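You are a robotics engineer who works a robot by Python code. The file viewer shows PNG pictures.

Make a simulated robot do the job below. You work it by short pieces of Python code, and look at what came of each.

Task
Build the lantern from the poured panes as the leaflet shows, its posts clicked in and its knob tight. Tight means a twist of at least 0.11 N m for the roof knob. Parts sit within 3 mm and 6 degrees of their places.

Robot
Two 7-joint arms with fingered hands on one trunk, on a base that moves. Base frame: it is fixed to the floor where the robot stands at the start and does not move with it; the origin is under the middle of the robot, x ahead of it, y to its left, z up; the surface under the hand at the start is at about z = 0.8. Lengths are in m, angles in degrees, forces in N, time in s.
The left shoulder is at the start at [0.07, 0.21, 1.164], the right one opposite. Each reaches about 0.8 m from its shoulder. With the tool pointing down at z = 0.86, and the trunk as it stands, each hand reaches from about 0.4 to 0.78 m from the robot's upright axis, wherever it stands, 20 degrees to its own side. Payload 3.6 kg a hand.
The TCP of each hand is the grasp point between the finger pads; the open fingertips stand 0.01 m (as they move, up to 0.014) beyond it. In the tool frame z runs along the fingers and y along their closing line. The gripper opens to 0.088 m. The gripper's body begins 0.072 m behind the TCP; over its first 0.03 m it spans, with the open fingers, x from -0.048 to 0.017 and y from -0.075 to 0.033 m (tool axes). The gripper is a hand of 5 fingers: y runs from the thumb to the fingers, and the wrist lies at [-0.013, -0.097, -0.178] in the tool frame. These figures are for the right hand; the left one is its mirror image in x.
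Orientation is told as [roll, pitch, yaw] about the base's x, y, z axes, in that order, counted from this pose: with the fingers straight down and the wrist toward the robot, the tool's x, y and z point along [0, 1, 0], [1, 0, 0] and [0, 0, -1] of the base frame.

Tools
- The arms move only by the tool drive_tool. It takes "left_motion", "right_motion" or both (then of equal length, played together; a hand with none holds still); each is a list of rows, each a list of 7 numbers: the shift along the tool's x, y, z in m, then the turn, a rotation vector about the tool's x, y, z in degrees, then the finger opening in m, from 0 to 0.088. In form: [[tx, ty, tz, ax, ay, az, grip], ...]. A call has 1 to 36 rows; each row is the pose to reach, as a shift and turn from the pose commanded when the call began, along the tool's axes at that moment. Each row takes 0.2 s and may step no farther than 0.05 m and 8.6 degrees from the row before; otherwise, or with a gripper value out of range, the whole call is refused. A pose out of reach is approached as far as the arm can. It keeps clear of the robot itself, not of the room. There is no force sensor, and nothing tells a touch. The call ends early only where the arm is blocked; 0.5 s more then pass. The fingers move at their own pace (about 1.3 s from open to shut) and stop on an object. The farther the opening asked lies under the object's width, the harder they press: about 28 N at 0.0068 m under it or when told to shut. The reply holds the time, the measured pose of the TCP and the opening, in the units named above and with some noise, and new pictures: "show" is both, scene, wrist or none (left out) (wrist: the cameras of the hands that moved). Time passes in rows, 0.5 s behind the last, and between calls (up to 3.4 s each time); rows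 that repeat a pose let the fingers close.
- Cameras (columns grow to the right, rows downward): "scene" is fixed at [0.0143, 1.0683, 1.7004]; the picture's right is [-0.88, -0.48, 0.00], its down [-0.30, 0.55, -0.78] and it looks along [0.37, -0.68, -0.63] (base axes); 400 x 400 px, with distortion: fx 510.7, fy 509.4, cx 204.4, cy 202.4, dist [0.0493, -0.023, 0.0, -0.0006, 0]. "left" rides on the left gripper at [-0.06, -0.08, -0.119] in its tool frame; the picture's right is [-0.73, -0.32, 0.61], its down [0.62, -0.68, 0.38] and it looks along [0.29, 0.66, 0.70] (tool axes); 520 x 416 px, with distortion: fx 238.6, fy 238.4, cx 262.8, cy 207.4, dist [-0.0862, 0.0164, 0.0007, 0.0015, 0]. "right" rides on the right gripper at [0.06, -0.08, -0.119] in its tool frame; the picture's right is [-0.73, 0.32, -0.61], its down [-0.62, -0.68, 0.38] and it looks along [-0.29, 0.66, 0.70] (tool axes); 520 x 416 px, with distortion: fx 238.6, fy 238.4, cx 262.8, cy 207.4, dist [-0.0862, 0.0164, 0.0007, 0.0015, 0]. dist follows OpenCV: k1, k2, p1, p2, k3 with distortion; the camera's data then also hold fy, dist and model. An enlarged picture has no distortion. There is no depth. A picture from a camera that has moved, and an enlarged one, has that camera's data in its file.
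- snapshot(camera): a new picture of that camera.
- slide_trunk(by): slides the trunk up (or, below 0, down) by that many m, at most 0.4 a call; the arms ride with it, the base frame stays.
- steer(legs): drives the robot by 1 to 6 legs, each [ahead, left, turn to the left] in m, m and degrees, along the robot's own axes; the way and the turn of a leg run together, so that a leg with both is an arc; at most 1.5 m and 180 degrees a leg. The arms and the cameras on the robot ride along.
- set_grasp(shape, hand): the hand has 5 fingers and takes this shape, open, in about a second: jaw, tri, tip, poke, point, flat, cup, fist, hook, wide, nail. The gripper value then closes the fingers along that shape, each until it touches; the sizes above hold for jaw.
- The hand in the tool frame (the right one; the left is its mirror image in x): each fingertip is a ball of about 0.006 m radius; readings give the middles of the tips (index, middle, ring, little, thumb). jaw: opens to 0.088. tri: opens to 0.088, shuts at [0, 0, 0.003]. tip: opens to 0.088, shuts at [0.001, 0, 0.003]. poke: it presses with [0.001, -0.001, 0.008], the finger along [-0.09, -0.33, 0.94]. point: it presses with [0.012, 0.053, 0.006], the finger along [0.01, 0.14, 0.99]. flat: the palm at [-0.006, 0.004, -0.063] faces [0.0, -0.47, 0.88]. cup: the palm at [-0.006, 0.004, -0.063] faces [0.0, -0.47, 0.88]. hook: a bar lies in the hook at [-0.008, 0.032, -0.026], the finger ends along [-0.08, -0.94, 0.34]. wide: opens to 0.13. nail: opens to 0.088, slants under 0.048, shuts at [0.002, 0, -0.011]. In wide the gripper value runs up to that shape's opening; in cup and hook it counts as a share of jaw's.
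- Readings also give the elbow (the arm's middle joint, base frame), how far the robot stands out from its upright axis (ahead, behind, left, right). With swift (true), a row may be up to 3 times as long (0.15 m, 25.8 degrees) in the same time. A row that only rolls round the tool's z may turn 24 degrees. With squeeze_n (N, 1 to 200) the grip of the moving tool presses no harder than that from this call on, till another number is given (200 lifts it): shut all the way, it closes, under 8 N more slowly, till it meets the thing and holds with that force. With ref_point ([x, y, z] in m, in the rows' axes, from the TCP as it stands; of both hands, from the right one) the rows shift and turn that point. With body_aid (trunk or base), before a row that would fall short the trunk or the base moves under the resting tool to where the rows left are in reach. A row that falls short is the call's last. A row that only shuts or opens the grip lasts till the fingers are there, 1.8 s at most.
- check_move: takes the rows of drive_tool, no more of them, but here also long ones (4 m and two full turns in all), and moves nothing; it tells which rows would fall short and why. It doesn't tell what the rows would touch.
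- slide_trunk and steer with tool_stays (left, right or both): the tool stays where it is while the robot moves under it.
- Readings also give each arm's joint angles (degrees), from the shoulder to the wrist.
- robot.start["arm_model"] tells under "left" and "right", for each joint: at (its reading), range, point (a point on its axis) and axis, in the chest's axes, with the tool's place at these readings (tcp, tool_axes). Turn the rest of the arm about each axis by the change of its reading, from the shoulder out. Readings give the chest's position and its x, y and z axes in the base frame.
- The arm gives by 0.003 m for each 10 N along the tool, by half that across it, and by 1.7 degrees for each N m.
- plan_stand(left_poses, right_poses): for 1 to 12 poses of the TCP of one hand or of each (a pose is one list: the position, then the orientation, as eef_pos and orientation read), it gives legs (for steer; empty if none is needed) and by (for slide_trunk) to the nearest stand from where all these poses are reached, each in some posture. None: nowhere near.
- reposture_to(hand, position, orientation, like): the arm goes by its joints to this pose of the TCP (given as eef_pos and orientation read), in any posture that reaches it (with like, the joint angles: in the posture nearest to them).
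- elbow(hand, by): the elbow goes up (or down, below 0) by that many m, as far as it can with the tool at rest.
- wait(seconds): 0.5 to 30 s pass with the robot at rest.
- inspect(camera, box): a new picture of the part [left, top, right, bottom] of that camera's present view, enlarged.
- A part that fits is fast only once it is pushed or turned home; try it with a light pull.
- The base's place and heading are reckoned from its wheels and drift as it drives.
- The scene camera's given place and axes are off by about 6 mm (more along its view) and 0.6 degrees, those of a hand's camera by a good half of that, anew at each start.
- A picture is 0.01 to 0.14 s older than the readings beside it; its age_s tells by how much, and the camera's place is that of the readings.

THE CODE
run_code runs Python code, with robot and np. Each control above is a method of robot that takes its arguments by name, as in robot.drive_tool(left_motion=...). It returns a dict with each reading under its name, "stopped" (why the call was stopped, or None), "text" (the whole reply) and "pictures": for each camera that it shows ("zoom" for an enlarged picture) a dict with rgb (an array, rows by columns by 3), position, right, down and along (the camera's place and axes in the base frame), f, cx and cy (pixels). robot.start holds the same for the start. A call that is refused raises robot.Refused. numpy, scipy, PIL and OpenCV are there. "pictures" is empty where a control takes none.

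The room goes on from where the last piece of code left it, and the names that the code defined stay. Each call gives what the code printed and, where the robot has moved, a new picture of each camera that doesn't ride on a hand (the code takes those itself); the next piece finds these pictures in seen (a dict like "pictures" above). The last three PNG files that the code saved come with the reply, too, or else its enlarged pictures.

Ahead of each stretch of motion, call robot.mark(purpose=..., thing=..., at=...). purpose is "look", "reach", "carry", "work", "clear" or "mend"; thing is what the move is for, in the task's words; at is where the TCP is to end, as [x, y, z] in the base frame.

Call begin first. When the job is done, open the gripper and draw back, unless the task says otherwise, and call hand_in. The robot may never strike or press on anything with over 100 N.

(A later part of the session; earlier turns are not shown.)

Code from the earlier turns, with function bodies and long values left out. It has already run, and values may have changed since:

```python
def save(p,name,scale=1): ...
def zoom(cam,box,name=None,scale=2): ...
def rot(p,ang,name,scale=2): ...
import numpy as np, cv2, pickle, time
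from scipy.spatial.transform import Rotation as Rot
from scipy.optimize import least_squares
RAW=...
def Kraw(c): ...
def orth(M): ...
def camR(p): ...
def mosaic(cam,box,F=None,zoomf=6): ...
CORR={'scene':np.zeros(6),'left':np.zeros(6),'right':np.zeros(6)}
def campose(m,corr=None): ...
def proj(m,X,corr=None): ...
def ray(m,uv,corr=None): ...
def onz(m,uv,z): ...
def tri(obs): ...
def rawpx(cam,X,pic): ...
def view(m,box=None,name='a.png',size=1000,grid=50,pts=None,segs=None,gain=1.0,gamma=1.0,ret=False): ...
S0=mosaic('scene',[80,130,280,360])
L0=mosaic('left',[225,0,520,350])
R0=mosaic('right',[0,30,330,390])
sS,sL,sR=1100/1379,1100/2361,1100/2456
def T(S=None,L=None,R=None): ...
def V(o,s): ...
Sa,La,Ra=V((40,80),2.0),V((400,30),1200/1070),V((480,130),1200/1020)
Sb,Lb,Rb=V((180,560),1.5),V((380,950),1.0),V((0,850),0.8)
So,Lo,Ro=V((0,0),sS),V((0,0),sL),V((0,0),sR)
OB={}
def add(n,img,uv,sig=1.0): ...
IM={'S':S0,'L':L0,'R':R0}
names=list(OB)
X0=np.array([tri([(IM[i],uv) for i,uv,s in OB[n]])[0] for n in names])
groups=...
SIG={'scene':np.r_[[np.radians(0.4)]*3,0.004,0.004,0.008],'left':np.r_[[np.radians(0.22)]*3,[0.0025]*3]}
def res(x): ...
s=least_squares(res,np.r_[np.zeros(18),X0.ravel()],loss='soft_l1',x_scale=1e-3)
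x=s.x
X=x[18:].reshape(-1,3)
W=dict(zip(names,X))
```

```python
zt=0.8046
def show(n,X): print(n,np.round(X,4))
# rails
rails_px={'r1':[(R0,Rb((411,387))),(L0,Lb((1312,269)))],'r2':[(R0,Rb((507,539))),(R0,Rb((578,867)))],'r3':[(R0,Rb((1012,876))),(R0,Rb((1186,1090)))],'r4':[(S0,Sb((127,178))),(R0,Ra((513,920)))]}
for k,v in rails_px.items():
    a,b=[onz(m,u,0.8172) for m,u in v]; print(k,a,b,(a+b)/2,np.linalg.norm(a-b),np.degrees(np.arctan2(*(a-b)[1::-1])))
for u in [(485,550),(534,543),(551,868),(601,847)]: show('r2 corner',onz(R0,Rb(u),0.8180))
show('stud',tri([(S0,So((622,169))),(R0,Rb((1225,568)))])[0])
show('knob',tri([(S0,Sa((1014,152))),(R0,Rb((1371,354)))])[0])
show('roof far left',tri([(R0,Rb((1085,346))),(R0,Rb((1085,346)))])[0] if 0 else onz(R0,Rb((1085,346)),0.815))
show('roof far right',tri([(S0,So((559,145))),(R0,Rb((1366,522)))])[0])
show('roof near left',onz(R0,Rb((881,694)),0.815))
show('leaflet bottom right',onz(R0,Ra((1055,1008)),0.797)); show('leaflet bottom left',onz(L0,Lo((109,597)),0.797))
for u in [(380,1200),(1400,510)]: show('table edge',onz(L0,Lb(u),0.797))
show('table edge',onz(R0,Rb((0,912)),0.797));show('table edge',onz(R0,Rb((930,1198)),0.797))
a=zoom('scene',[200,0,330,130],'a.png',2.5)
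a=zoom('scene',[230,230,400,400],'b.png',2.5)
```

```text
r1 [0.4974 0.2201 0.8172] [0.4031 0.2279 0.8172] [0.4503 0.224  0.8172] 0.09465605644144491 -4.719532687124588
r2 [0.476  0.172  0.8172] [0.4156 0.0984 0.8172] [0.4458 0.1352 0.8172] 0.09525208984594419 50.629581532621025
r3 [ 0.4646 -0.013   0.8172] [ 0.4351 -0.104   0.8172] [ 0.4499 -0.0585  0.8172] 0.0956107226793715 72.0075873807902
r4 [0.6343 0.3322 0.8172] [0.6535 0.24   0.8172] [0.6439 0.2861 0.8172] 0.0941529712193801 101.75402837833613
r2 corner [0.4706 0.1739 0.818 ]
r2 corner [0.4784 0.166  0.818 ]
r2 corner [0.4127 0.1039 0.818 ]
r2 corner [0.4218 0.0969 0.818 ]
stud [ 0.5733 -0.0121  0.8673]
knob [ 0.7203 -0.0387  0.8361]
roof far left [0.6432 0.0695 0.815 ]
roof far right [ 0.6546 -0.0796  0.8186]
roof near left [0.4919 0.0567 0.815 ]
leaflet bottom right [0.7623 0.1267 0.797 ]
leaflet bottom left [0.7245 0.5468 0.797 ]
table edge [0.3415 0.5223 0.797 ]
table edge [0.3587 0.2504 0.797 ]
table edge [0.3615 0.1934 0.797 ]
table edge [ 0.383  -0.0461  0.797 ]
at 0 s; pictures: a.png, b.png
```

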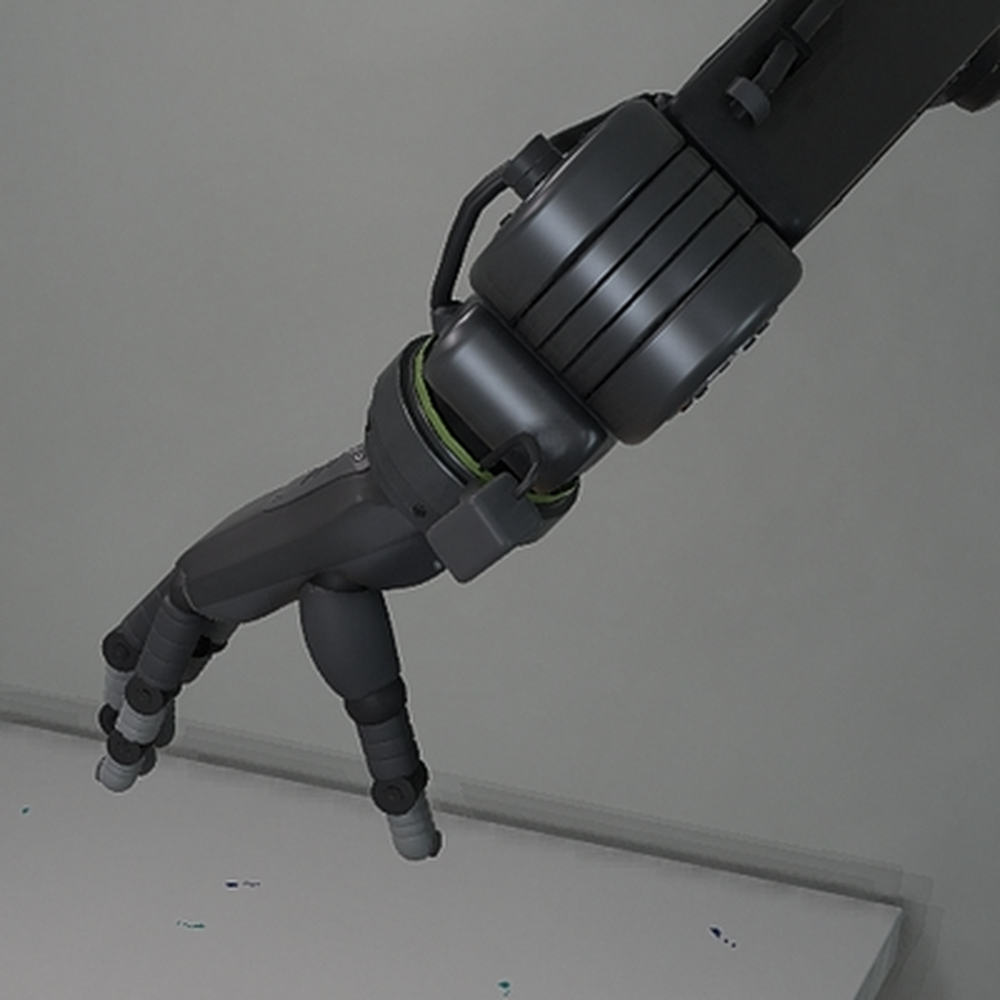

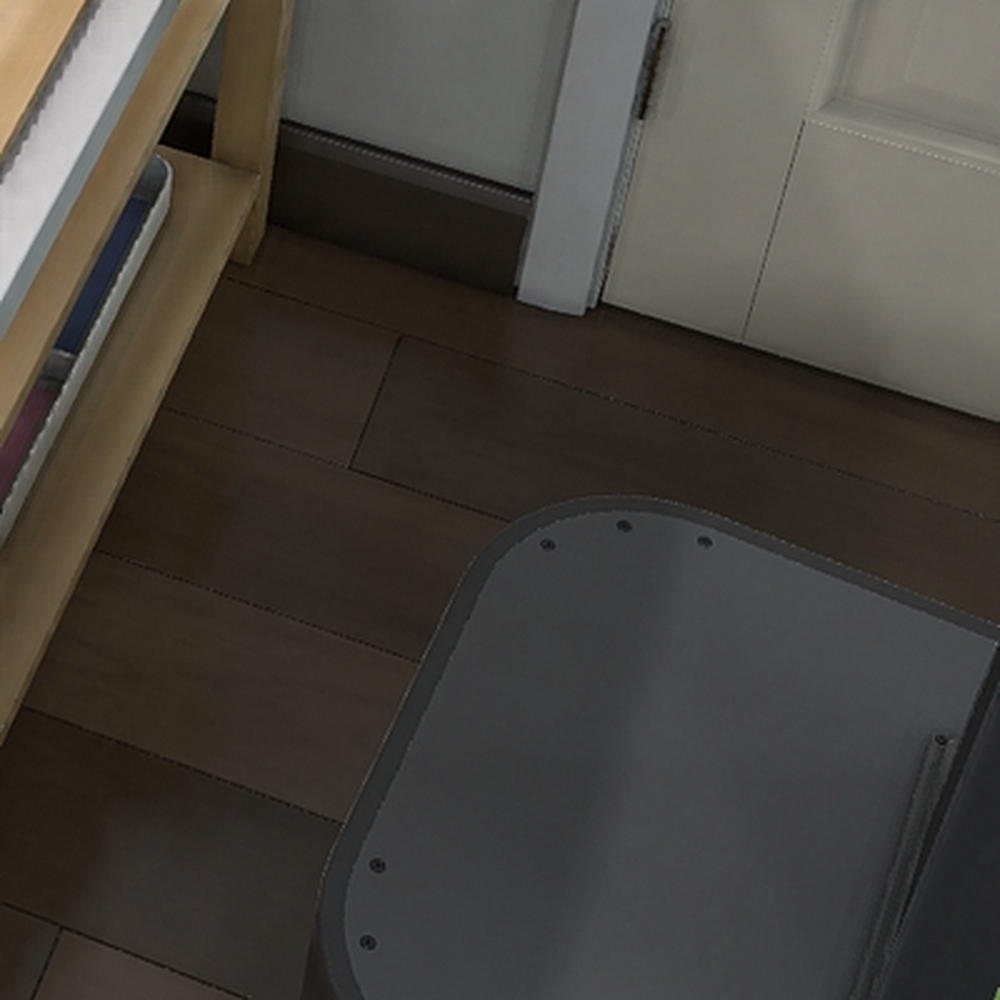

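```python
b=dict(a,cam='scene')
for z in [0.2,0.25,0.3,0.35]:
    print(z,onz(b,(548/2.5,545/2.5),z),onz(b,(377/2.5,865/2.5),z),onz(b,(420/2.5,665/2.5),z))
print('leg foot',onz(b,(246/2.5,265/2.5),0),onz(b,(267/2.5,225/2.5),0))
lib2=r'''
AM=robot.start['arm_model']
R_DOWN=np.array([[0,1,0],[1,0,0],[0,0,-1.]]).T
def ori2R(o): return Rot.from_euler('xyz',o,degrees=True).as_matrix()@R_DOWN
def R2ori(R): return Rot.from_matrix(R@R_DOWN.T).as_euler('xyz',degrees=True)
def rv(v): return Rot.from_rotvec(v).as_matrix()
def Rz(a): return rv([0,0,np.radians(a)])
_A={h:dict(at=np.array(AM[h]['at']),pt=np.array(AM[h]['point']),ax=np.array(AM[h]['axis'])/np.linalg.norm(AM[h]['axis'],axis=1)[:,None],
           rng=np.array(AM[h]['range']),tcp=np.array(AM[h]['tcp']),R=orth(np.array(AM[h]['tool_axes']).T)) for h in ('left','right')}
def _rod(a,t):
    K=np.array([[0,-a[2],a[1]],[a[2],0,-a[0]],[-a[1],a[0],0]]); return np.eye(3)+np.sin(t)*K+(1-np.cos(t))*K@K
def fk(h,q,full=False):
    A=_A[h]; R=np.eye(3); t=np.zeros(3); pts=[]; axs=[]
    for i in range(7):
        pts.append(R@A['pt'][i]+t); axs.append(R@A['ax'][i])
        Ri=_rod(A['ax'][i],np.radians(q[i]-A['at'][i])); t=R@(A['pt'][i]-Ri@A['pt'][i])+t; R=R@Ri
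    p=R@A['tcp']+t; Rt=R@A['R']
    return (p,Rt,np.array(pts),np.array(axs)) if full else (p,Rt)
def ik(h,p,R,q0,it=60,center=0.02):
    A=_A[h]; q=np.array(q0,float); lo,hi=A['rng'].T; mid=(lo+hi)/2; half=(hi-lo)/2
    for k in range(it):
        pp,RR,pts,axs=fk(h,q,True)
        e=np.r_[p-pp,0.2*Rot.from_matrix(R@RR.T).as_rotvec()]
        J=np.vstack([np.cross(axs,pp-pts).T,0.2*axs.T])
        Ji=J.T@np.linalg.inv(J@J.T+1e-4*np.eye(6))
        u=(q-mid)/half
        g=-center*10*u**5 if k<it-8 else np.zeros(7)
        dq=Ji@e+(np.eye(7)-Ji@J)@g
        n=np.abs(dq).max()
        if n>0.3: dq*=0.3/n
        q=np.clip(q+np.degrees(dq),lo,hi)
    pp,RR=fk(h,q)
    return q,np.linalg.norm(np.r_[p-pp,0.2*Rot.from_matrix(R@RR.T).as_rotvec()]),np.min(np.minimum(q-lo,hi-q))
'''
open('lib2.py','w').write(lib2); exec(lib2)
print(fk('left',AM['left']['at']))
rng=np.random.default_rng(0)
SEED={'left':[AM['left']['at'],[60,30,-20,90,0,0,0],[90,60,-60,90,90,-30,0],[30,40,0,90,-90,30,0],[100,20,-90,100,80,-60,90]],'right':[AM['right']['at'],[48,126,-45,125,107,-46,10],[60,30,-20,90,0,0,0],[90,60,-60,90,90,-30,0],[30,40,0,90,-90,30,0]]}
def reach(h,p,yaw,stand=(0,0,0,0),R=None):
    Rb_=Rz(stand[2]); c=np.array([stand[0],stand[1],1.1643+stand[3]])+Rb_@np.array([0.0028,0.0023,0])
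    pl=Rb_.T@(np.array(p)-c); Rl=Rb_.T@(ori2R([0,0,yaw]) if R is None else R)
    best=(None,1,-1)
    for s in SEED[h]:
        q,e,m=ik(h,pl,Rl,s,it=40)
        if (e<1e-3 and (best[1]>=1e-3 or m>best[2])) or (best[1]>=1e-3 and e<best[1]): best=(q,e,m)
    return best
t=time.time()
for yaw in [-130,-85,-40,5,50,95]:
    print(yaw,reach('left',[0.438,0.459,0.9],yaw),reach('left',[0.438,0.459,1.05],yaw)[1:])
print(time.time()-t)
```

```text
0.2 [ 0.1907 -0.1817  0.2   ] [0.2043 0.0781 0.2   ] [ 0.2294 -0.06    0.2   ]
0.25 [ 0.1848 -0.1402  0.25  ] [0.1979 0.111  0.25  ] [ 0.2222 -0.0226  0.25  ]
0.3 [ 0.1789 -0.0986  0.3   ] [0.1916 0.1438 0.3   ] [0.215  0.0149 0.3   ]
0.35 [ 0.1729 -0.0571  0.35  ] [0.1852 0.1767 0.35  ] [0.2078 0.0524 0.35  ]
leg foot [ 0.5024 -0.4933  0.    ] [ 0.5044 -0.5405  0.    ]
(array([ 0.3481,  0.4433, -0.0727]), array([[ 0.0005,  1.    ,  0.0029],
       [ 1.    , -0.0006,  0.002 ],
       [ 0.002 ,  0.0029, -1.    ]]))
-130 (array([ 107.7802,   56.9517, -143.7618,   59.5906,  -36.1252,   81.    ,   35.669 ]), np.float64(0.059507597667829606), np.float64(0.0)) (np.float64(0.17505243547607702), np.float64(0.0))
-85 (array([ 79.1407,  77.7577, -93.1922,  73.2317, -50.2805,  78.8676,  81.8518]), np.float64(4.572748984662645e-16), np.float64(2.1323780180397875)) (np.float64(0.06026771907513829), np.float64(0.0))
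-40 (array([ 47.6432,  91.6343, -64.671 ,  94.6997, 119.7793, -46.0035, -52.5445]), np.float64(2.8417993989854384e-16), np.float64(34.996528515892734)) (np.float64(1.4350869236746097e-16), np.float64(12.770632627626313))
5 (array([ 71.5145,  96.1327, -89.6238, 112.8289,  63.7404, -39.8203,  34.765 ]), np.float64(3.975429505397513e-16), np.float64(31.171111496772923)) (np.float64(2.0529248446562496e-16), np.float64(29.992198050372522))
50 (array([ 74.9505,  87.5021, -91.5769, 118.0783,  43.2054, -73.6428,  92.128 ]), np.float64(1.9771916983503914e-16), np.float64(7.357237573264811)) (np.float64(1.8103153501613637e-16), np.float64(20.779184415167286))
95 (array([ 53.291 , -23.    ,  62.4273, 107.0703, -75.7882, -74.1056,  25.2493]), np.float64(0.01622811164264138), np.float64(0.0)) (np.float64(2.2540260609238485e-16), np.float64(6.7839784107119385))
1.3259010314941406
at 0 s; pictures: none, as the robot has not moved
```

```python
Y0=5.1
TASK=[('knob',[0.72,-0.039,0.83],30),('candle',[0.694,0.035,0.83],30),('post0',[0.675,0.324,0.96],Y0),('post0up',[0.675,0.324,1.01],Y0),('post3',[0.69,0.159,0.96],Y0),
('pane0',[0.555,0.318,0.862],Y0+90),('pane7',[0.575,0.094,0.862],Y0+90),('pane7up',[0.575,0.094,1.0],Y0+90),
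('r1',[0.45,0.224,0.815],85),('r2',[0.446,0.135,0.815],-39),('r3',[0.45,-0.058,0.815],-18),('r4',[0.644,0.286,0.815],12),
('nearLo',[0.383,0.454,0.875],Y0),('nearHi',[0.383,0.454,1.05],Y0),('farLo',[0.493,0.464,0.875],Y0),('farHi',[0.493,0.464,1.05],Y0),
('leftLo',[0.433,0.514,0.875],Y0+90),('leftHi',[0.433,0.514,1.05],Y0+90),('rightLo',[0.443,0.404,0.875],Y0+90),
('postC',[0.378,0.509,0.96],Y0),('postD',[0.489,0.519,0.96],Y0),('knob0',[0.438,0.459,1.06],0),('knob1',[0.438,0.459,1.06],130)]
SEED['right']=[[48,126,-45,125,107,-46,10],[60,30,-20,90,0,0,0],[90,60,-60,90,90,-30,0]]
print([t_[0] for t_ in TASK])
t=time.time()
for st in [(0.08,0.3,5,0),(0.08,0.4,5,0),(0.08,0.5,5,0),(0.08,0.4,5,0.1),(0.08,0.5,5,0.1),(0.02,0.4,5,0.05),(0.08,0.45,-15,0.05),(0.08,0.45,20,0.05),(0.08,0.55,5,0.05)]:
    out=[]
    for n,p,y in TASK:
        q,e,m=reach('right',p,y,st); out.append(int(m) if e<1e-3 else -int(e*1000+1))
    print(st,out,round(time.time()-t))
```

```text
['knob', 'candle', 'post0', 'post0up', 'post3', 'pane0', 'pane7', 'pane7up', 'r1', 'r2', 'r3', 'r4', 'nearLo', 'nearHi', 'farLo', 'farHi', 'leftLo', 'leftHi', 'rightLo', 'postC', 'postD', 'knob0', 'knob1']
(0.08, 0.3, 5, 0) [36, 40, 14, 14, 16, 28, 28, 9, 20, -10, 9, 16, 2, 12, 6, 12, 27, 25, 28, -11, 5, 11, 13] 2
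(0.08, 0.4, 5, 0) [27, 37, 14, 13, 20, 27, 15, 2, 21, -11, 23, 22, 1, 6, 6, 13, 28, 25, 20, 10, 11, 12, 22] 4
(0.08, 0.5, 5, 0) [-37, 27, 16, 14, 24, 24, 2, -38, 29, 8, 40, 32, -41, -80, 1, 8, 19, 16, 16, -28, 9, -2, 19] 6
(0.08, 0.4, 5, 0.1) [-18, 43, 16, 15, 28, 34, 20, 12, 36, 10, 37, 31, 6, 5, 2, 10, 32, 27, 31, 1, 5, 10, 17] 8
(0.08, 0.5, 5, 0.1) [-59, -9, 22, 19, 36, 27, 7, 0, 43, 15, 39, 42, 7, -97, 2, 7, 30, 15, 27, 0, 3, -18, 24] 10
(0.02, 0.4, 5, 0.05) [-49, 29, 19, 17, 26, 26, 12, 4, 37, 1, 38, 32, 0, 11, 5, 12, 30, 24, 31, 7, 10, 12, 25] 12
(0.08, 0.45, -15, 0.05) [-64, -19, 21, 20, 27, 23, 4, 0, 26, 2, 45, 32, 1, 8, 5, 15, 28, 25, 29, 4, 10, 14, 23] 14
(0.08, 0.45, 20, 0.05) [-2, 33, 14, 10, 35, 34, 21, 16, 25, 7, 20, 35, -9, -116, -7, 0, 16, 7, 11, -12, 3, -48, 15] 15
(0.08, 0.55, 5, 0.05) [-83, -20, 22, 18, 33, 29, -9, -45, 37, 20, 47, 42, -37, -159, -2, 1, 20, 11, 21, -60, 4, -65, 16] 17
at 0 s; pictures: none, as the robot has not moved
```

```python
SE=[[48,126,-45,125,107,-46,10],[60,30,-20,90,0,0,0],[90,60,-60,90,90,-30,0],[30,40,0,90,-90,30,0],[100,20,-90,100,80,-60,90]]
SEED={'left':SE,'right':SE}
t=time.time()
for st in [(0.08,0.3,5,0.05),(0.0,0.3,5,0.05),(0.05,0.2,5,0.05),(0.05,0.35,-10,0.05)]:
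  for h in ['right','left']:
    for z in [0.875,1.05]:
        out=[]
        for y in ([-15,5,25,50,95,120,150] if h=='right' else [50,25,5,-25,-50,-85,-110]):
            q,e,m=reach(h,[0.438,0.459,z],y,st); out.append((y,int(m) if e<1e-3 else -int(e*1000+1)))
            if y==5: q5=q
        print(st,h,z,out,np.round(q5),round(time.time()-t))
```

```text
(0.08, 0.3, 5, 0.05) right 0.875 [(-15, 0), (5, 1), (25, 5), (50, 16), (95, 34), (120, 27), (150, 19)] [  92.  -14. -122.  104.   51.  -79.  131.] 1
(0.08, 0.3, 5, 0.05) right 1.05 [(-15, 4), (5, 11), (25, 15), (50, 21), (95, 28), (120, 25), (150, 18)] [ 128.  -11. -112.  112.   83.  -69.  124.] 3
(0.08, 0.3, 5, 0.05) left 0.875 [(50, 0), (25, -4), (5, -11), (-25, 7), (-50, 13), (-85, 24), (-110, 30)] [  73.   48. -113.  138.   18.  -81.  104.] 4
(0.08, 0.3, 5, 0.05) left 1.05 [(50, 5), (25, -17), (5, -40), (-25, -26), (-50, 2), (-85, 15), (-110, 22)] [ 124.   46. -120.  144.   60.  -76.  107.] 5
(0.0, 0.3, 5, 0.05) right 0.875 [(-15, 1), (5, 5), (25, 12), (50, 24), (95, 32), (120, 22), (150, 8)] [  87.   -6. -117.   93.   47.  -75.  114.] 6
(0.0, 0.3, 5, 0.05) right 1.05 [(-15, 7), (5, 12), (25, 16), (50, 23), (95, 24), (120, 18), (150, 3)] [ 120.   -5. -114.  101.   78.  -69.  110.] 7
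(0.0, 0.3, 5, 0.05) left 0.875 [(50, 0), (25, 0), (5, 6), (-25, 22), (-50, 29), (-85, 30), (-110, 28)] [  74.   45. -106.  123.   26.  -74.   95.] 8
(0.0, 0.3, 5, 0.05) left 1.05 [(50, 6), (25, 6), (5, 8), (-25, 13), (-50, 20), (-85, 18), (-110, 16)] [ 116.   44. -115.  133.   61.  -72.   95.] 9
(0.05, 0.2, 5, 0.05) right 0.875 [(-15, -79), (5, -5), (25, 7), (50, 16), (95, 17), (120, 11), (150, -55)] [  79.  -23. -112.   74.   48.  -81.  110.] 10
(0.05, 0.2, 5, 0.05) right 1.05 [(-15, -63), (5, -7), (25, 7), (50, 15), (95, 19), (120, 14), (150, 0)] [ 118.  -23. -109.   83.   83.  -74.  109.] 11
(0.05, 0.2, 5, 0.05) left 0.875 [(50, -10), (25, -2), (5, 10), (-25, 16), (-50, 23), (-85, 29), (-110, 18)] [ 32.  67. -63. 133.  21. -69.  71.] 12
(0.05, 0.2, 5, 0.05) left 1.05 [(50, 3), (25, 0), (5, 0), (-25, 6), (-50, 14), (-85, 12), (-110, 5)] [-28. 123.  23. 143.  59. -53.  89.] 13
(0.05, 0.35, -10, 0.05) right 0.875 [(-15, 0), (5, 3), (25, 10), (50, 23), (95, 27), (120, 20), (150, 7)] [  85.  -13. -116.   99.   43.  -77.  113.] 14
(0.05, 0.35, -10, 0.05) right 1.05 [(-15, 2), (5, 10), (25, 18), (50, 25), (95, 24), (120, 19), (150, 4)] [ 122.  -12. -108.  107.   76.  -67.  111.] 15
(0.05, 0.35, -10, 0.05) left 0.875 [(50, 0), (25, -9), (5, -13), (-25, 3), (-50, 8), (-85, 19), (-110, 27)] [-19. -17.  -5. 140. -23. -81.   3.] 16
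(0.05, 0.35, -10, 0.05) left 1.05 [(50, 3), (25, -30), (5, -60), (-25, -58), (-50, -17), (-85, 9), (-110, 14)] [ 130.   51. -127.  144.   63.  -81.  116.] 17
at 0 s; pictures: none, as the robot has not moved
```

```python
TR=[('knob',[0.72,-0.039,0.83],30),('candle',[0.694,0.035,0.83],30),('post0',[0.675,0.324,0.96],Y0),('pane0',[0.555,0.318,0.862],Y0+90),('pane7up',[0.575,0.094,0.95],Y0+90),
('r2',[0.446,0.135,0.815],-39),('r3',[0.45,-0.058,0.815],-18),('r4',[0.644,0.286,0.815],12),
('nearLo',[0.383,0.466,0.875],Y0),('farLo',[0.493,0.476,0.875],Y0),('farHi',[0.493,0.476,1.05],Y0),('postD',[0.489,0.519,0.96],Y0),('postD95',[0.489,0.519,0.96],Y0+90),
('leftLo',[0.433,0.514,0.875],Y0+90),('leftHi',[0.433,0.514,1.05],Y0+90),('knob0',[0.438,0.459,1.05],20),('knob1',[0.438,0.459,1.05],130)]
TL=[('post0',[0.675,0.324,0.96],Y0),('post3',[0.69,0.159,0.96],Y0),('pane0',[0.555,0.318,0.862],Y0-90),('pane5',[0.575,0.158,0.862],Y0-90),('pane7',[0.575,0.094,0.862],Y0-90),
('r1',[0.45,0.224,0.815],-95),('r2',[0.446,0.135,0.815],-39),('r4',[0.644,0.286,0.815],12),
('nearLo',[0.383,0.44,0.875],Y0),('nearHi',[0.383,0.44,1.05],Y0),('farLo',[0.493,0.45,0.875],Y0),('farHi',[0.493,0.45,1.05],Y0),('postB',[0.388,0.399,0.96],Y0),('postC',[0.378,0.509,0.96],Y0)]
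print([t_[0] for t_ in TR]);print([t_[0] for t_ in TL])
t=time.time()
for st in [(0.0,0.2,5,0.03),(0.0,0.25,5,0.03),(0.0,0.3,5,0.03),(0.0,0.35,5,0.03),(-0.03,0.3,5,0.03),(0.0,0.25,-8,0.03),(0.0,0.25,18,0.03),(0.0,0.3,-8,0.03),(0.02,0.35,-8,0.1)]:
    for h,TT in (('right',TR),('left',TL)):
        out=[]
        for n,p,y in TT:
            q,e,m=reach(h,p,y,st); out.append(int(m) if e<1e-3 else -int(e*1000+1))
        print(st,h,out,round(time.time()-t))
```

```text
['knob', 'candle', 'post0', 'pane0', 'pane7up', 'r2', 'r3', 'r4', 'nearLo', 'farLo', 'farHi', 'postD', 'postD95', 'leftLo', 'leftHi', 'knob0', 'knob1']
['post0', 'post3', 'pane0', 'pane5', 'pane7', 'r1', 'r2', 'r4', 'nearLo', 'nearHi', 'farLo', 'farHi', 'postB', 'postC']
(0.0, 0.2, 5, 0.03) right [28, 42, 16, 23, 26, 0, 12, 25, -19, -30, -15, -122, -77, 2, 5, 7, 5] 2
(0.0, 0.2, 5, 0.03) left [20, 2, 22, 23, 9, 31, 25, 22, 7, -5, 19, 12, 1, 2] 4
(0.0, 0.25, 5, 0.03) right [9, 42, 19, 24, 21, -4, 21, 29, 3, 7, 8, 0, 10, 14, 16, 14, 10] 7
(0.0, 0.25, 5, 0.03) left [19, -131, 24, 13, -23, 30, 24, 21, 3, -6, 14, 11, 2, 0] 10
(0.0, 0.3, 5, 0.03) right [-18, 39, 19, 24, 15, -2, 26, 30, 4, 8, 11, 9, 21, 25, 23, 16, 20] 13
(0.0, 0.3, 5, 0.03) left [18, -179, 24, -19, -74, 30, 18, 12, -2, 1, 11, 11, 6, -8] 15
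(0.0, 0.35, 5, 0.03) right [-35, 35, 20, 23, 10, -2, 31, 32, 4, 9, 13, 10, 24, 32, 23, 16, 21] 17
(0.0, 0.35, 5, 0.03) left [14, -229, 25, -55, -158, 23, 8, -74, 0, 5, 9, 12, 8, 0] 20
(-0.03, 0.3, 5, 0.03) right [-38, 14, 22, 20, 11, -2, 30, 34, 5, 10, 11, 9, 18, 23, 21, 16, 13] 23
(-0.03, 0.3, 5, 0.03) left [15, -194, 21, -39, -121, 28, 17, -12, 2, 7, 13, 12, 7, 5] 26
(0.0, 0.25, -8, 0.03) right [-43, -8, -69, 12, 14, 0, 18, 8, -44, -94, -70, -169, -87, -71, -39, 3, -65] 30
(0.0, 0.25, -8, 0.03) left [16, 15, 28, 28, 27, 36, 20, 16, -11, -71, 13, 12, -44, -65] 32
(0.0, 0.25, 18, 0.03) right [41, 48, 16, 28, 15, -4, 17, 25, 4, 7, 10, 8, 26, 33, 24, 13, 15] 35
(0.0, 0.25, 18, 0.03) left [3, -268, 17, -58, -145, 22, 13, -119, 7, 9, 17, 16, 10, 9] 38
(0.0, 0.3, -8, 0.03) right [-45, -16, 11, 17, 9, 0, 26, 20, 1, 2, 2, -52, -21, 6, 7, 11, 5] 41
(0.0, 0.3, -8, 0.03) left [15, 6, 29, 28, 14, 36, 20, 15, -27, -66, 7, 12, -27, -73] 44
(0.02, 0.35, -8, 0.1) right [-74, -34, 23, 27, 10, 7, 39, 26, 2, 9, 11, 4, 11, 16, 19, 15, 15] 47
(0.02, 0.35, -8, 0.1) left [16, -49, 36, 16, -33, 40, 22, 20, 4, -67, 4, 4, -3, -36] 49
at 0 s; pictures: none, as the robot has not moved
```

```python
TR=[('knob',[0.72,-0.039,0.83],45),('post0',[0.675,0.324,0.96],Y0),('pane7up',[0.575,0.094,0.95],Y0+90),
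('r2',[0.446,0.135,0.815],-39),('r2b',[0.446,0.135,0.815],141),('r3',[0.45,-0.058,0.815],-18),('r4',[0.644,0.286,0.815],12),
('nearLo',[0.383,0.466,0.875],Y0),('nearHi',[0.383,0.466,1.05],Y0),('farLo',[0.493,0.476,0.875],Y0),('farHi',[0.493,0.476,1.05],Y0),('postD',[0.489,0.519,0.96],Y0),('postC',[0.378,0.509,0.96],Y0),
('leftHi',[0.433,0.514,1.05],Y0+90),('knob0',[0.438,0.459,1.05],20),('knob1',[0.438,0.459,1.05],140)]
print([t_[0] for t_ in TR])
t=time.time()
for hd in [12,20,30]:
  for xy in [(-0.03,0.25),(-0.03,0.32),(0.02,0.32),(-0.06,0.3)]:
    for tr in [0.06,0.14]:
        st=(xy[0],xy[1],hd,tr); out=[]
        for n,p,y in TR:
            q,e,m=reach('right',p,y,st); out.append(int(m) if e<1e-3 else -int(e*1000+1))
        print(st,out,round(time.time()-t))
```

```text
['knob', 'post0', 'pane7up', 'r2', 'r2b', 'r3', 'r4', 'nearLo', 'nearHi', 'farLo', 'farHi', 'postD', 'postC', 'leftHi', 'knob0', 'knob1']
(-0.03, 0.25, 12, 0.06) [-36, 21, 20, 0, 13, 26, 34, 3, 10, 9, 10, 8, 5, 23, 14, 8] 3
(-0.03, 0.25, 12, 0.14) [-68, 28, 23, 9, 14, 32, 24, 2, 7, 13, 9, 7, 2, 25, 12, 12] 6
(-0.03, 0.32, 12, 0.06) [-64, 22, 12, 2, 9, 34, 36, 3, 11, 9, 11, 10, 7, 24, 14, 12] 8
(-0.03, 0.32, 12, 0.14) [-96, 28, 16, 11, 11, 44, 41, 4, 8, 11, 10, 9, 3, 28, 12, 17] 10
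(0.02, 0.32, 12, 0.06) [-23, 18, 18, 1, 12, 26, 30, 1, 11, 6, 11, 8, 6, 27, 14, 22] 12
(0.02, 0.32, 12, 0.14) [-54, 22, 23, 11, 16, 40, 40, 5, 7, 6, 9, 6, 1, 30, 10, 25] 15
(-0.06, 0.3, 12, 0.06) [-69, 24, 10, 2, 7, 37, 39, 5, 11, 11, 11, 10, 8, 22, 15, 5] 17
(-0.06, 0.3, 12, 0.14) [-113, 33, 12, 11, 8, 42, -5, 4, 9, 16, 11, 11, 5, 26, 13, 9] 19
(-0.03, 0.25, 20, 0.06) [-24, 19, 16, 0, 14, 25, 32, 3, 10, 8, 10, 8, 6, 25, 13, 14] 21
(-0.03, 0.25, 20, 0.14) [-58, 25, 27, 9, 17, 33, 43, 2, 7, 11, 9, 8, 3, 29, 11, 19] 23
(-0.03, 0.32, 20, 0.06) [-45, 20, 13, 2, 10, 32, 35, 2, 10, 7, 10, 9, 7, 25, 12, 16] 25
(-0.03, 0.32, 20, 0.14) [-76, 26, 17, 11, 13, 45, 45, 4, 7, 9, 9, 8, 3, 30, 10, 22] 28
(0.02, 0.32, 20, 0.06) [-6, 16, 15, 1, 14, 25, 29, 0, 11, 4, 10, 8, 6, 27, 11, 24] 30
(0.02, 0.32, 20, 0.14) [-37, 21, 21, 11, 18, 35, 38, 5, 6, 5, 8, 5, 1, 31, 8, 21] 32
(-0.06, 0.3, 20, 0.06) [-60, 22, 12, 2, 9, 35, 38, 3, 10, 10, 10, 10, 7, 23, 13, 11] 34
(-0.06, 0.3, 20, 0.14) [-92, 29, 15, 11, 11, 44, 38, 4, 8, 13, 10, 10, 4, 28, 11, 16] 36
(-0.03, 0.25, 30, 0.06) [-9, 17, 18, 0, 16, 23, 31, 2, 9, 6, 8, 8, 6, 26, 10, 20] 37
(-0.03, 0.25, 30, 0.14) [-45, 22, 24, 8, 19, 32, 40, 2, 6, 8, 7, 7, 3, 31, 8, 26] 39
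(-0.03, 0.32, 30, 0.06) [-37, 18, 25, 1, 14, 27, 36, 0, 8, 4, 7, 7, 5, 26, 8, 19] 42
(-0.03, 0.32, 30, 0.14) [-60, 25, 19, 12, 17, 31, 45, 4, 4, 6, 6, 5, 1, 31, 5, 25] 44
(0.02, 0.32, 30, 0.06) [22, 14, 29, 2, 22, 19, 30, 0, 9, 1, 7, 6, 6, 27, 8, 22] 46
(0.02, 0.32, 30, 0.14) [-33, 20, 26, 12, 26, 30, 38, 5, 5, 5, 5, 3, 0, 29, 4, 17] 48
(-0.06, 0.3, 30, 0.06) [-48, 21, 15, 2, 10, 33, 37, 1, 8, 7, 8, 8, 6, 25, 9, 14] 50
(-0.06, 0.3, 30, 0.14) [-82, 27, 15, 11, 13, 30, 48, 4, 5, 10, 7, 8, 3, 30, 8, 20] 52
at 0 s; pictures: none, as the robot has not moved
```

```python
from scipy.optimize import minimize
def tolocal(p,R,stand):
    Rb_=Rz(stand[2]); c=np.array([stand[0],stand[1],1.1643+stand[3]])+Rb_@np.array([0.0028,0.0023,0])
    return Rb_.T@(np.array(p)-c),Rb_.T@R
def maximin(h,p,R,stand,seeds=None):
    pl,Rl=tolocal(p,R,stand); lo,hi=_A[h]['rng'].T; best=(None,-999)
    for s in (seeds or SE):
        q,e,m=ik(h,pl,Rl,s,it=30)
        def eq(x):
            pp,RR=fk(h,x[:7]*57.3); return np.r_[(pl-pp)*5,Rot.from_matrix(Rl@RR.T).as_rotvec()]
        r=minimize(lambda x:-x[7],np.r_[q/57.3,0],method='SLSQP',constraints=[{'type':'eq','fun':eq},{'type':'ineq','fun':lambda x:np.r_[x[:7]-lo/57.3-x[7],hi/57.3-x[:7]-x[7]]}],options=dict(maxiter=40))
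        if np.abs(eq(r.x)).max()<1e-3 and r.x[7]*57.3>best[1]: best=(np.round(r.x[:7]*57.3),round(r.x[7]*57.3,1))
    return best
t=time.time()
for st0 in [(0.0,0.27,15),(0.02,0.25,10)]:
  for tr in [-0.05,0.05,0.15,0.23]:
    st=st0+(tr,)
    print(st,'R near5',maximin('right',[0.383,0.466,0.875],ori2R([0,0,5]),st,SE[:3]),'R near185',maximin('right',[0.383,0.44,0.875],ori2R([0,0,185]),st,SE[:3]),'L near5',maximin('left',[0.383,0.44,0.875],ori2R([0,0,5]),st,SE[:3]),round(time.time()-t))
```

```text
(0.0, 0.27, 15, -0.05) R near5 (array([ 118.,  -10., -123.,  108.,   74.,  -68.,  132.]), np.float64(12.6)) R near185 (array([ 113.,  -12., -140.,   71.,   -7.,   74.,   49.]), np.float64(6.5)) L near5 (array([ 103.,   35., -118.,  135.,   45.,  -72.,  103.]), np.float64(8.9)) 1
(0.0, 0.27, 15, 0.05) R near5 (array([ 100.,  -13., -129.,  101.,   60.,  -71.,  137.]), np.float64(10.1)) R near185 (array([  95.,  -11., -137.,   62.,  -21.,   71.,   51.]), np.float64(10.0)) L near5 (array([  96.,   26., -132.,  127.,   27.,  -66.,  116.]), np.float64(14.9)) 1
(0.0, 0.27, 15, 0.15) R near5 (array([  81.,  -13., -134.,   87.,   47.,  -71.,  135.]), np.float64(9.9)) R near185 (array([  76.,  -15., -139.,   42.,  152.,  -73., -134.]), np.float64(7.7)) L near5 (array([  77.,   26., -130.,  113.,   14.,  -64.,  114.]), np.float64(17.0)) 3
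(0.0, 0.27, 15, 0.23) R near5 (array([ 10., -11., -50.,  70., -34., -69.,  69.]), np.float64(11.9)) R near185 (None, -999) L near5 (array([ -7.,   4., -26.,  97., -11., -54.,  20.]), np.float64(27.3)) 4
(0.02, 0.25, 10, -0.05) R near5 (array([ 112.,  -17., -116.,  101.,   73.,  -75.,  127.]), np.float64(6.4)) R near185 (array([ 109.,  -20., -136.,   63.,   -9.,   78.,   52.]), np.float64(3.1)) L near5 (array([  92.,   51., -108.,  144.,   40.,  -81.,   96.]), np.float64(0.3)) 5
(0.02, 0.25, 10, 0.05) R near5 (array([  94.,  -18., -123.,   94.,   58.,  -76.,  130.]), np.float64(4.7)) R near185 (array([  89.,  -19., -130.,   53.,  152.,  -77., -125.]), np.float64(4.5)) L near5 (array([  90.,   42., -129.,  135.,   21.,  -72.,  111.]), np.float64(9.3)) 6
(0.02, 0.25, 10, 0.15) R near5 (array([  73.,  -18., -127.,   80.,   42.,  -76.,  126.]), np.float64(5.3)) R near185 (array([  66.,  -26., -127.,   24.,  136.,  -84., -133.]), np.float64(-2.5)) L near5 (array([-18.,  -8.,  -8., 120.,  -9., -66.,  -2.]), np.float64(15.3)) 6
(0.02, 0.25, 10, 0.23) R near5 (array([ 18., -14., -66.,  62., -25., -72.,  79.]), np.float64(9.2)) R near185 (None, -999) L near5 (array([-15.,   6., -17., 104.,  -9., -52.,  17.]), np.float64(28.9)) 8
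at 0 s; pictures: none, as the robot has not moved
```

```python
pl=robot.snapshot(camera='left')['pictures']['left']
def rawray(cam,pic,uv):
    n=cv2.undistortPoints(np.array([[uv]],float),Kraw(cam),RAW[cam]['d']).ravel()
    P,R=campose(dict(pic,cam=cam)); return P,R@np.r_[n,1]
for nm,uv,z in [('stool foot',(260,371),0),('stool foot2',(240,397),0),('table corner',(267,385),0.797),('tape',(360,388),0),('table leg',(372,334),0)]:
    P_,d=rawray('left',pl,uv); print(nm,P_+d*(z-P_[2])/d[2])
st=(0.0,0.27,18,0)
for n,p,y in TR: print(n,maximin('right',p,ori2R([0,0,y]),st,SE[:3]))
```

```text
stool foot [0.4883 1.315  0.    ]
stool foot2 [0.4183 1.4997 0.    ]
table corner [0.3198 0.6971 0.797 ]
tape [0.2416 0.8391 0.    ]
table leg [0.3982 0.6755 0.    ]
knob (array([ 71.,  54., -92.,  34., 134., -51., -67.]), np.float64(30.2))
post0 (array([ 106.,   27., -121.,   80.,   71.,  -55.,   77.]), np.float64(25.6))
pane7up (array([ 113.,   68., -127.,   87.,  137.,  -61.,  -77.]), np.float64(19.6))
r2 (array([ 104.,   41., -148.,  131.,   46.,  -82.,  159.]), np.float64(-0.6))
r2b (array([  93.,   61., -127.,   99.,  129.,  -61., -108.]), np.float64(20.3))
r3 (array([ 49., 101., -93., 129.,  17., -51., 104.]), np.float64(14.9))
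r4 (array([  85.,   36., -114.,   85.,   46.,  -48.,   81.]), np.float64(32.6))
nearLo (array([ 111.,  -10., -129.,  107.,   68.,  -68.,  138.]), np.float64(12.6))
nearHi (array([ 141.,   -5., -121.,  110.,   97.,  -63.,  118.]), np.float64(18.2))
farLo (array([ 105.,   -2., -129.,   90.,   66.,  -63.,  118.]), np.float64(18.2))
farHi (array([ 131.,   -1., -127.,   93.,   94.,  -61.,  101.]), np.float64(20.2))
postD (array([ 114.,   -7., -124.,   84.,   80.,  -65.,  108.]), np.float64(16.0))
postC (array([ 121.,  -12., -120.,  101.,   82.,  -70.,  126.]), np.float64(10.9))
leftHi (array([ 112.,   15., -107.,   90.,  117.,  -43.,  -10.]), np.float64(37.9))
knob0 (array([ 134.,    6., -123.,  109.,   86.,  -57.,  101.]), np.float64(24.4))
knob1 (array([ 122.,    8., -129.,   77.,   -9.,   63.,   91.]), np.float64(17.9))
at 0 s; pictures: none, as the robot has not moved
```

```python
lib3=r'''
LOG=[]
ST={}
def note(r):
    if 'right_eef_pos' in r:
        ST.clear(); ST.update({k:v for k,v in r.items() if k not in('pictures',)}); LOG.append(dict(ST))
    return r
def meas(h='right'): return np.array(ST[h+'_eef_pos']),ori2R(ST[h+'_orientation'])
def brief(h='right'):
    s='t=%.1f stopped=%s %s pos %s ori %s w %.4f q %s chest z %.4f'%(ST['clock'],ST['stopped'],h,np.array(ST[h+'_eef_pos']),ST[h+'_orientation'],ST[h+'_width'],ST[h+'_joint angles'],ST['chest position'][2])
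    if h in CMD:
        p,R=meas(h); s+='\n   meas-cmd mm %s deg %s'%(np.round((p-CMD[h][0])*1000,1),np.round(np.degrees(Rot.from_matrix(R@CMD[h][1].T).as_rotvec()),2))
    print(s)
CMD={}; GRIP={'left':0.088,'right':0.088}
'''
open('lib3.py','w').write(lib3); exec(lib3)
note(robot.start); START=dict(ST)
robot.mark(purpose='reach',thing='candle',at=[0.428,0.472,1.1245])
r=note(robot.steer(legs=[[0.04,0.268,18]]))
print(r['text'])
```

```text
clock: 2.9
left_eef_pos: [0.192, 0.8015, 1.0891]
left_orientation: [-0.2, 0.1, 18.1]
left_width: 0.0876
left_shape: jaw
left_fingertips: [[-0.0052, 0.0493, 0.0016], [0.0084, 0.0497, 0.0027], [0.0236, 0.0497, -0.0002], [0.0357, 0.0475, -0.0165], [0.0, -0.0502, 0.0008]]
left_joint angles: [47.9, 126.2, -45.1, 125.7, 107.8, -46.8, 10.3]
left_elbow: [-0.1866, 0.6994, 1.2939]
right_eef_pos: [0.4248, 0.4716, 1.1236]
right_orientation: [0.0, 0.1, 18.0]
right_width: 0.0875
right_shape: jaw
right_fingertips: [[0.005, 0.0485, 0.0019], [-0.0089, 0.0502, 0.0029], [-0.0222, 0.0495, -0.0007], [-0.0366, 0.0478, -0.0156], [0.0006, -0.0503, 0.0008]]
right_joint angles: [123.8, 11.3, -99.5, 102.8, 84.6, -80.9, 92.2]
right_elbow: [0.3837, 0.142, 1.3312]
trunk travel left (down, up): [-0.7, 0.24]
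robot x, y, heading: [-0.0052, 0.2687, 18.2]
stands out: [0.534, 0.267, 0.542, 0.295]
chest position: [-0.0021, 0.2699, 1.1639]
chest axes: [[0.9502, 0.3118, -0.0017], [-0.3118, 0.9502, -0.0014], [0.0012, 0.0019, 1.0]]
at 3 s; pictures: scene
```

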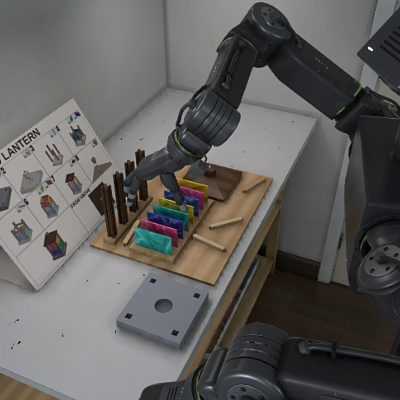

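```python
pr=robot.snapshot(camera='right')['pictures']['right']; save(pr,'a.png',2)
pl=robot.snapshot(camera='left')['pictures']['left']; save(pl,'b.png',2)
S1=mosaic('scene',[80,130,290,360]); view(S1,name='c.png',grid=100,size=1379,gamma=0.8)
```

```text
at 3 s; pictures: a.png, b.png, c.png
```

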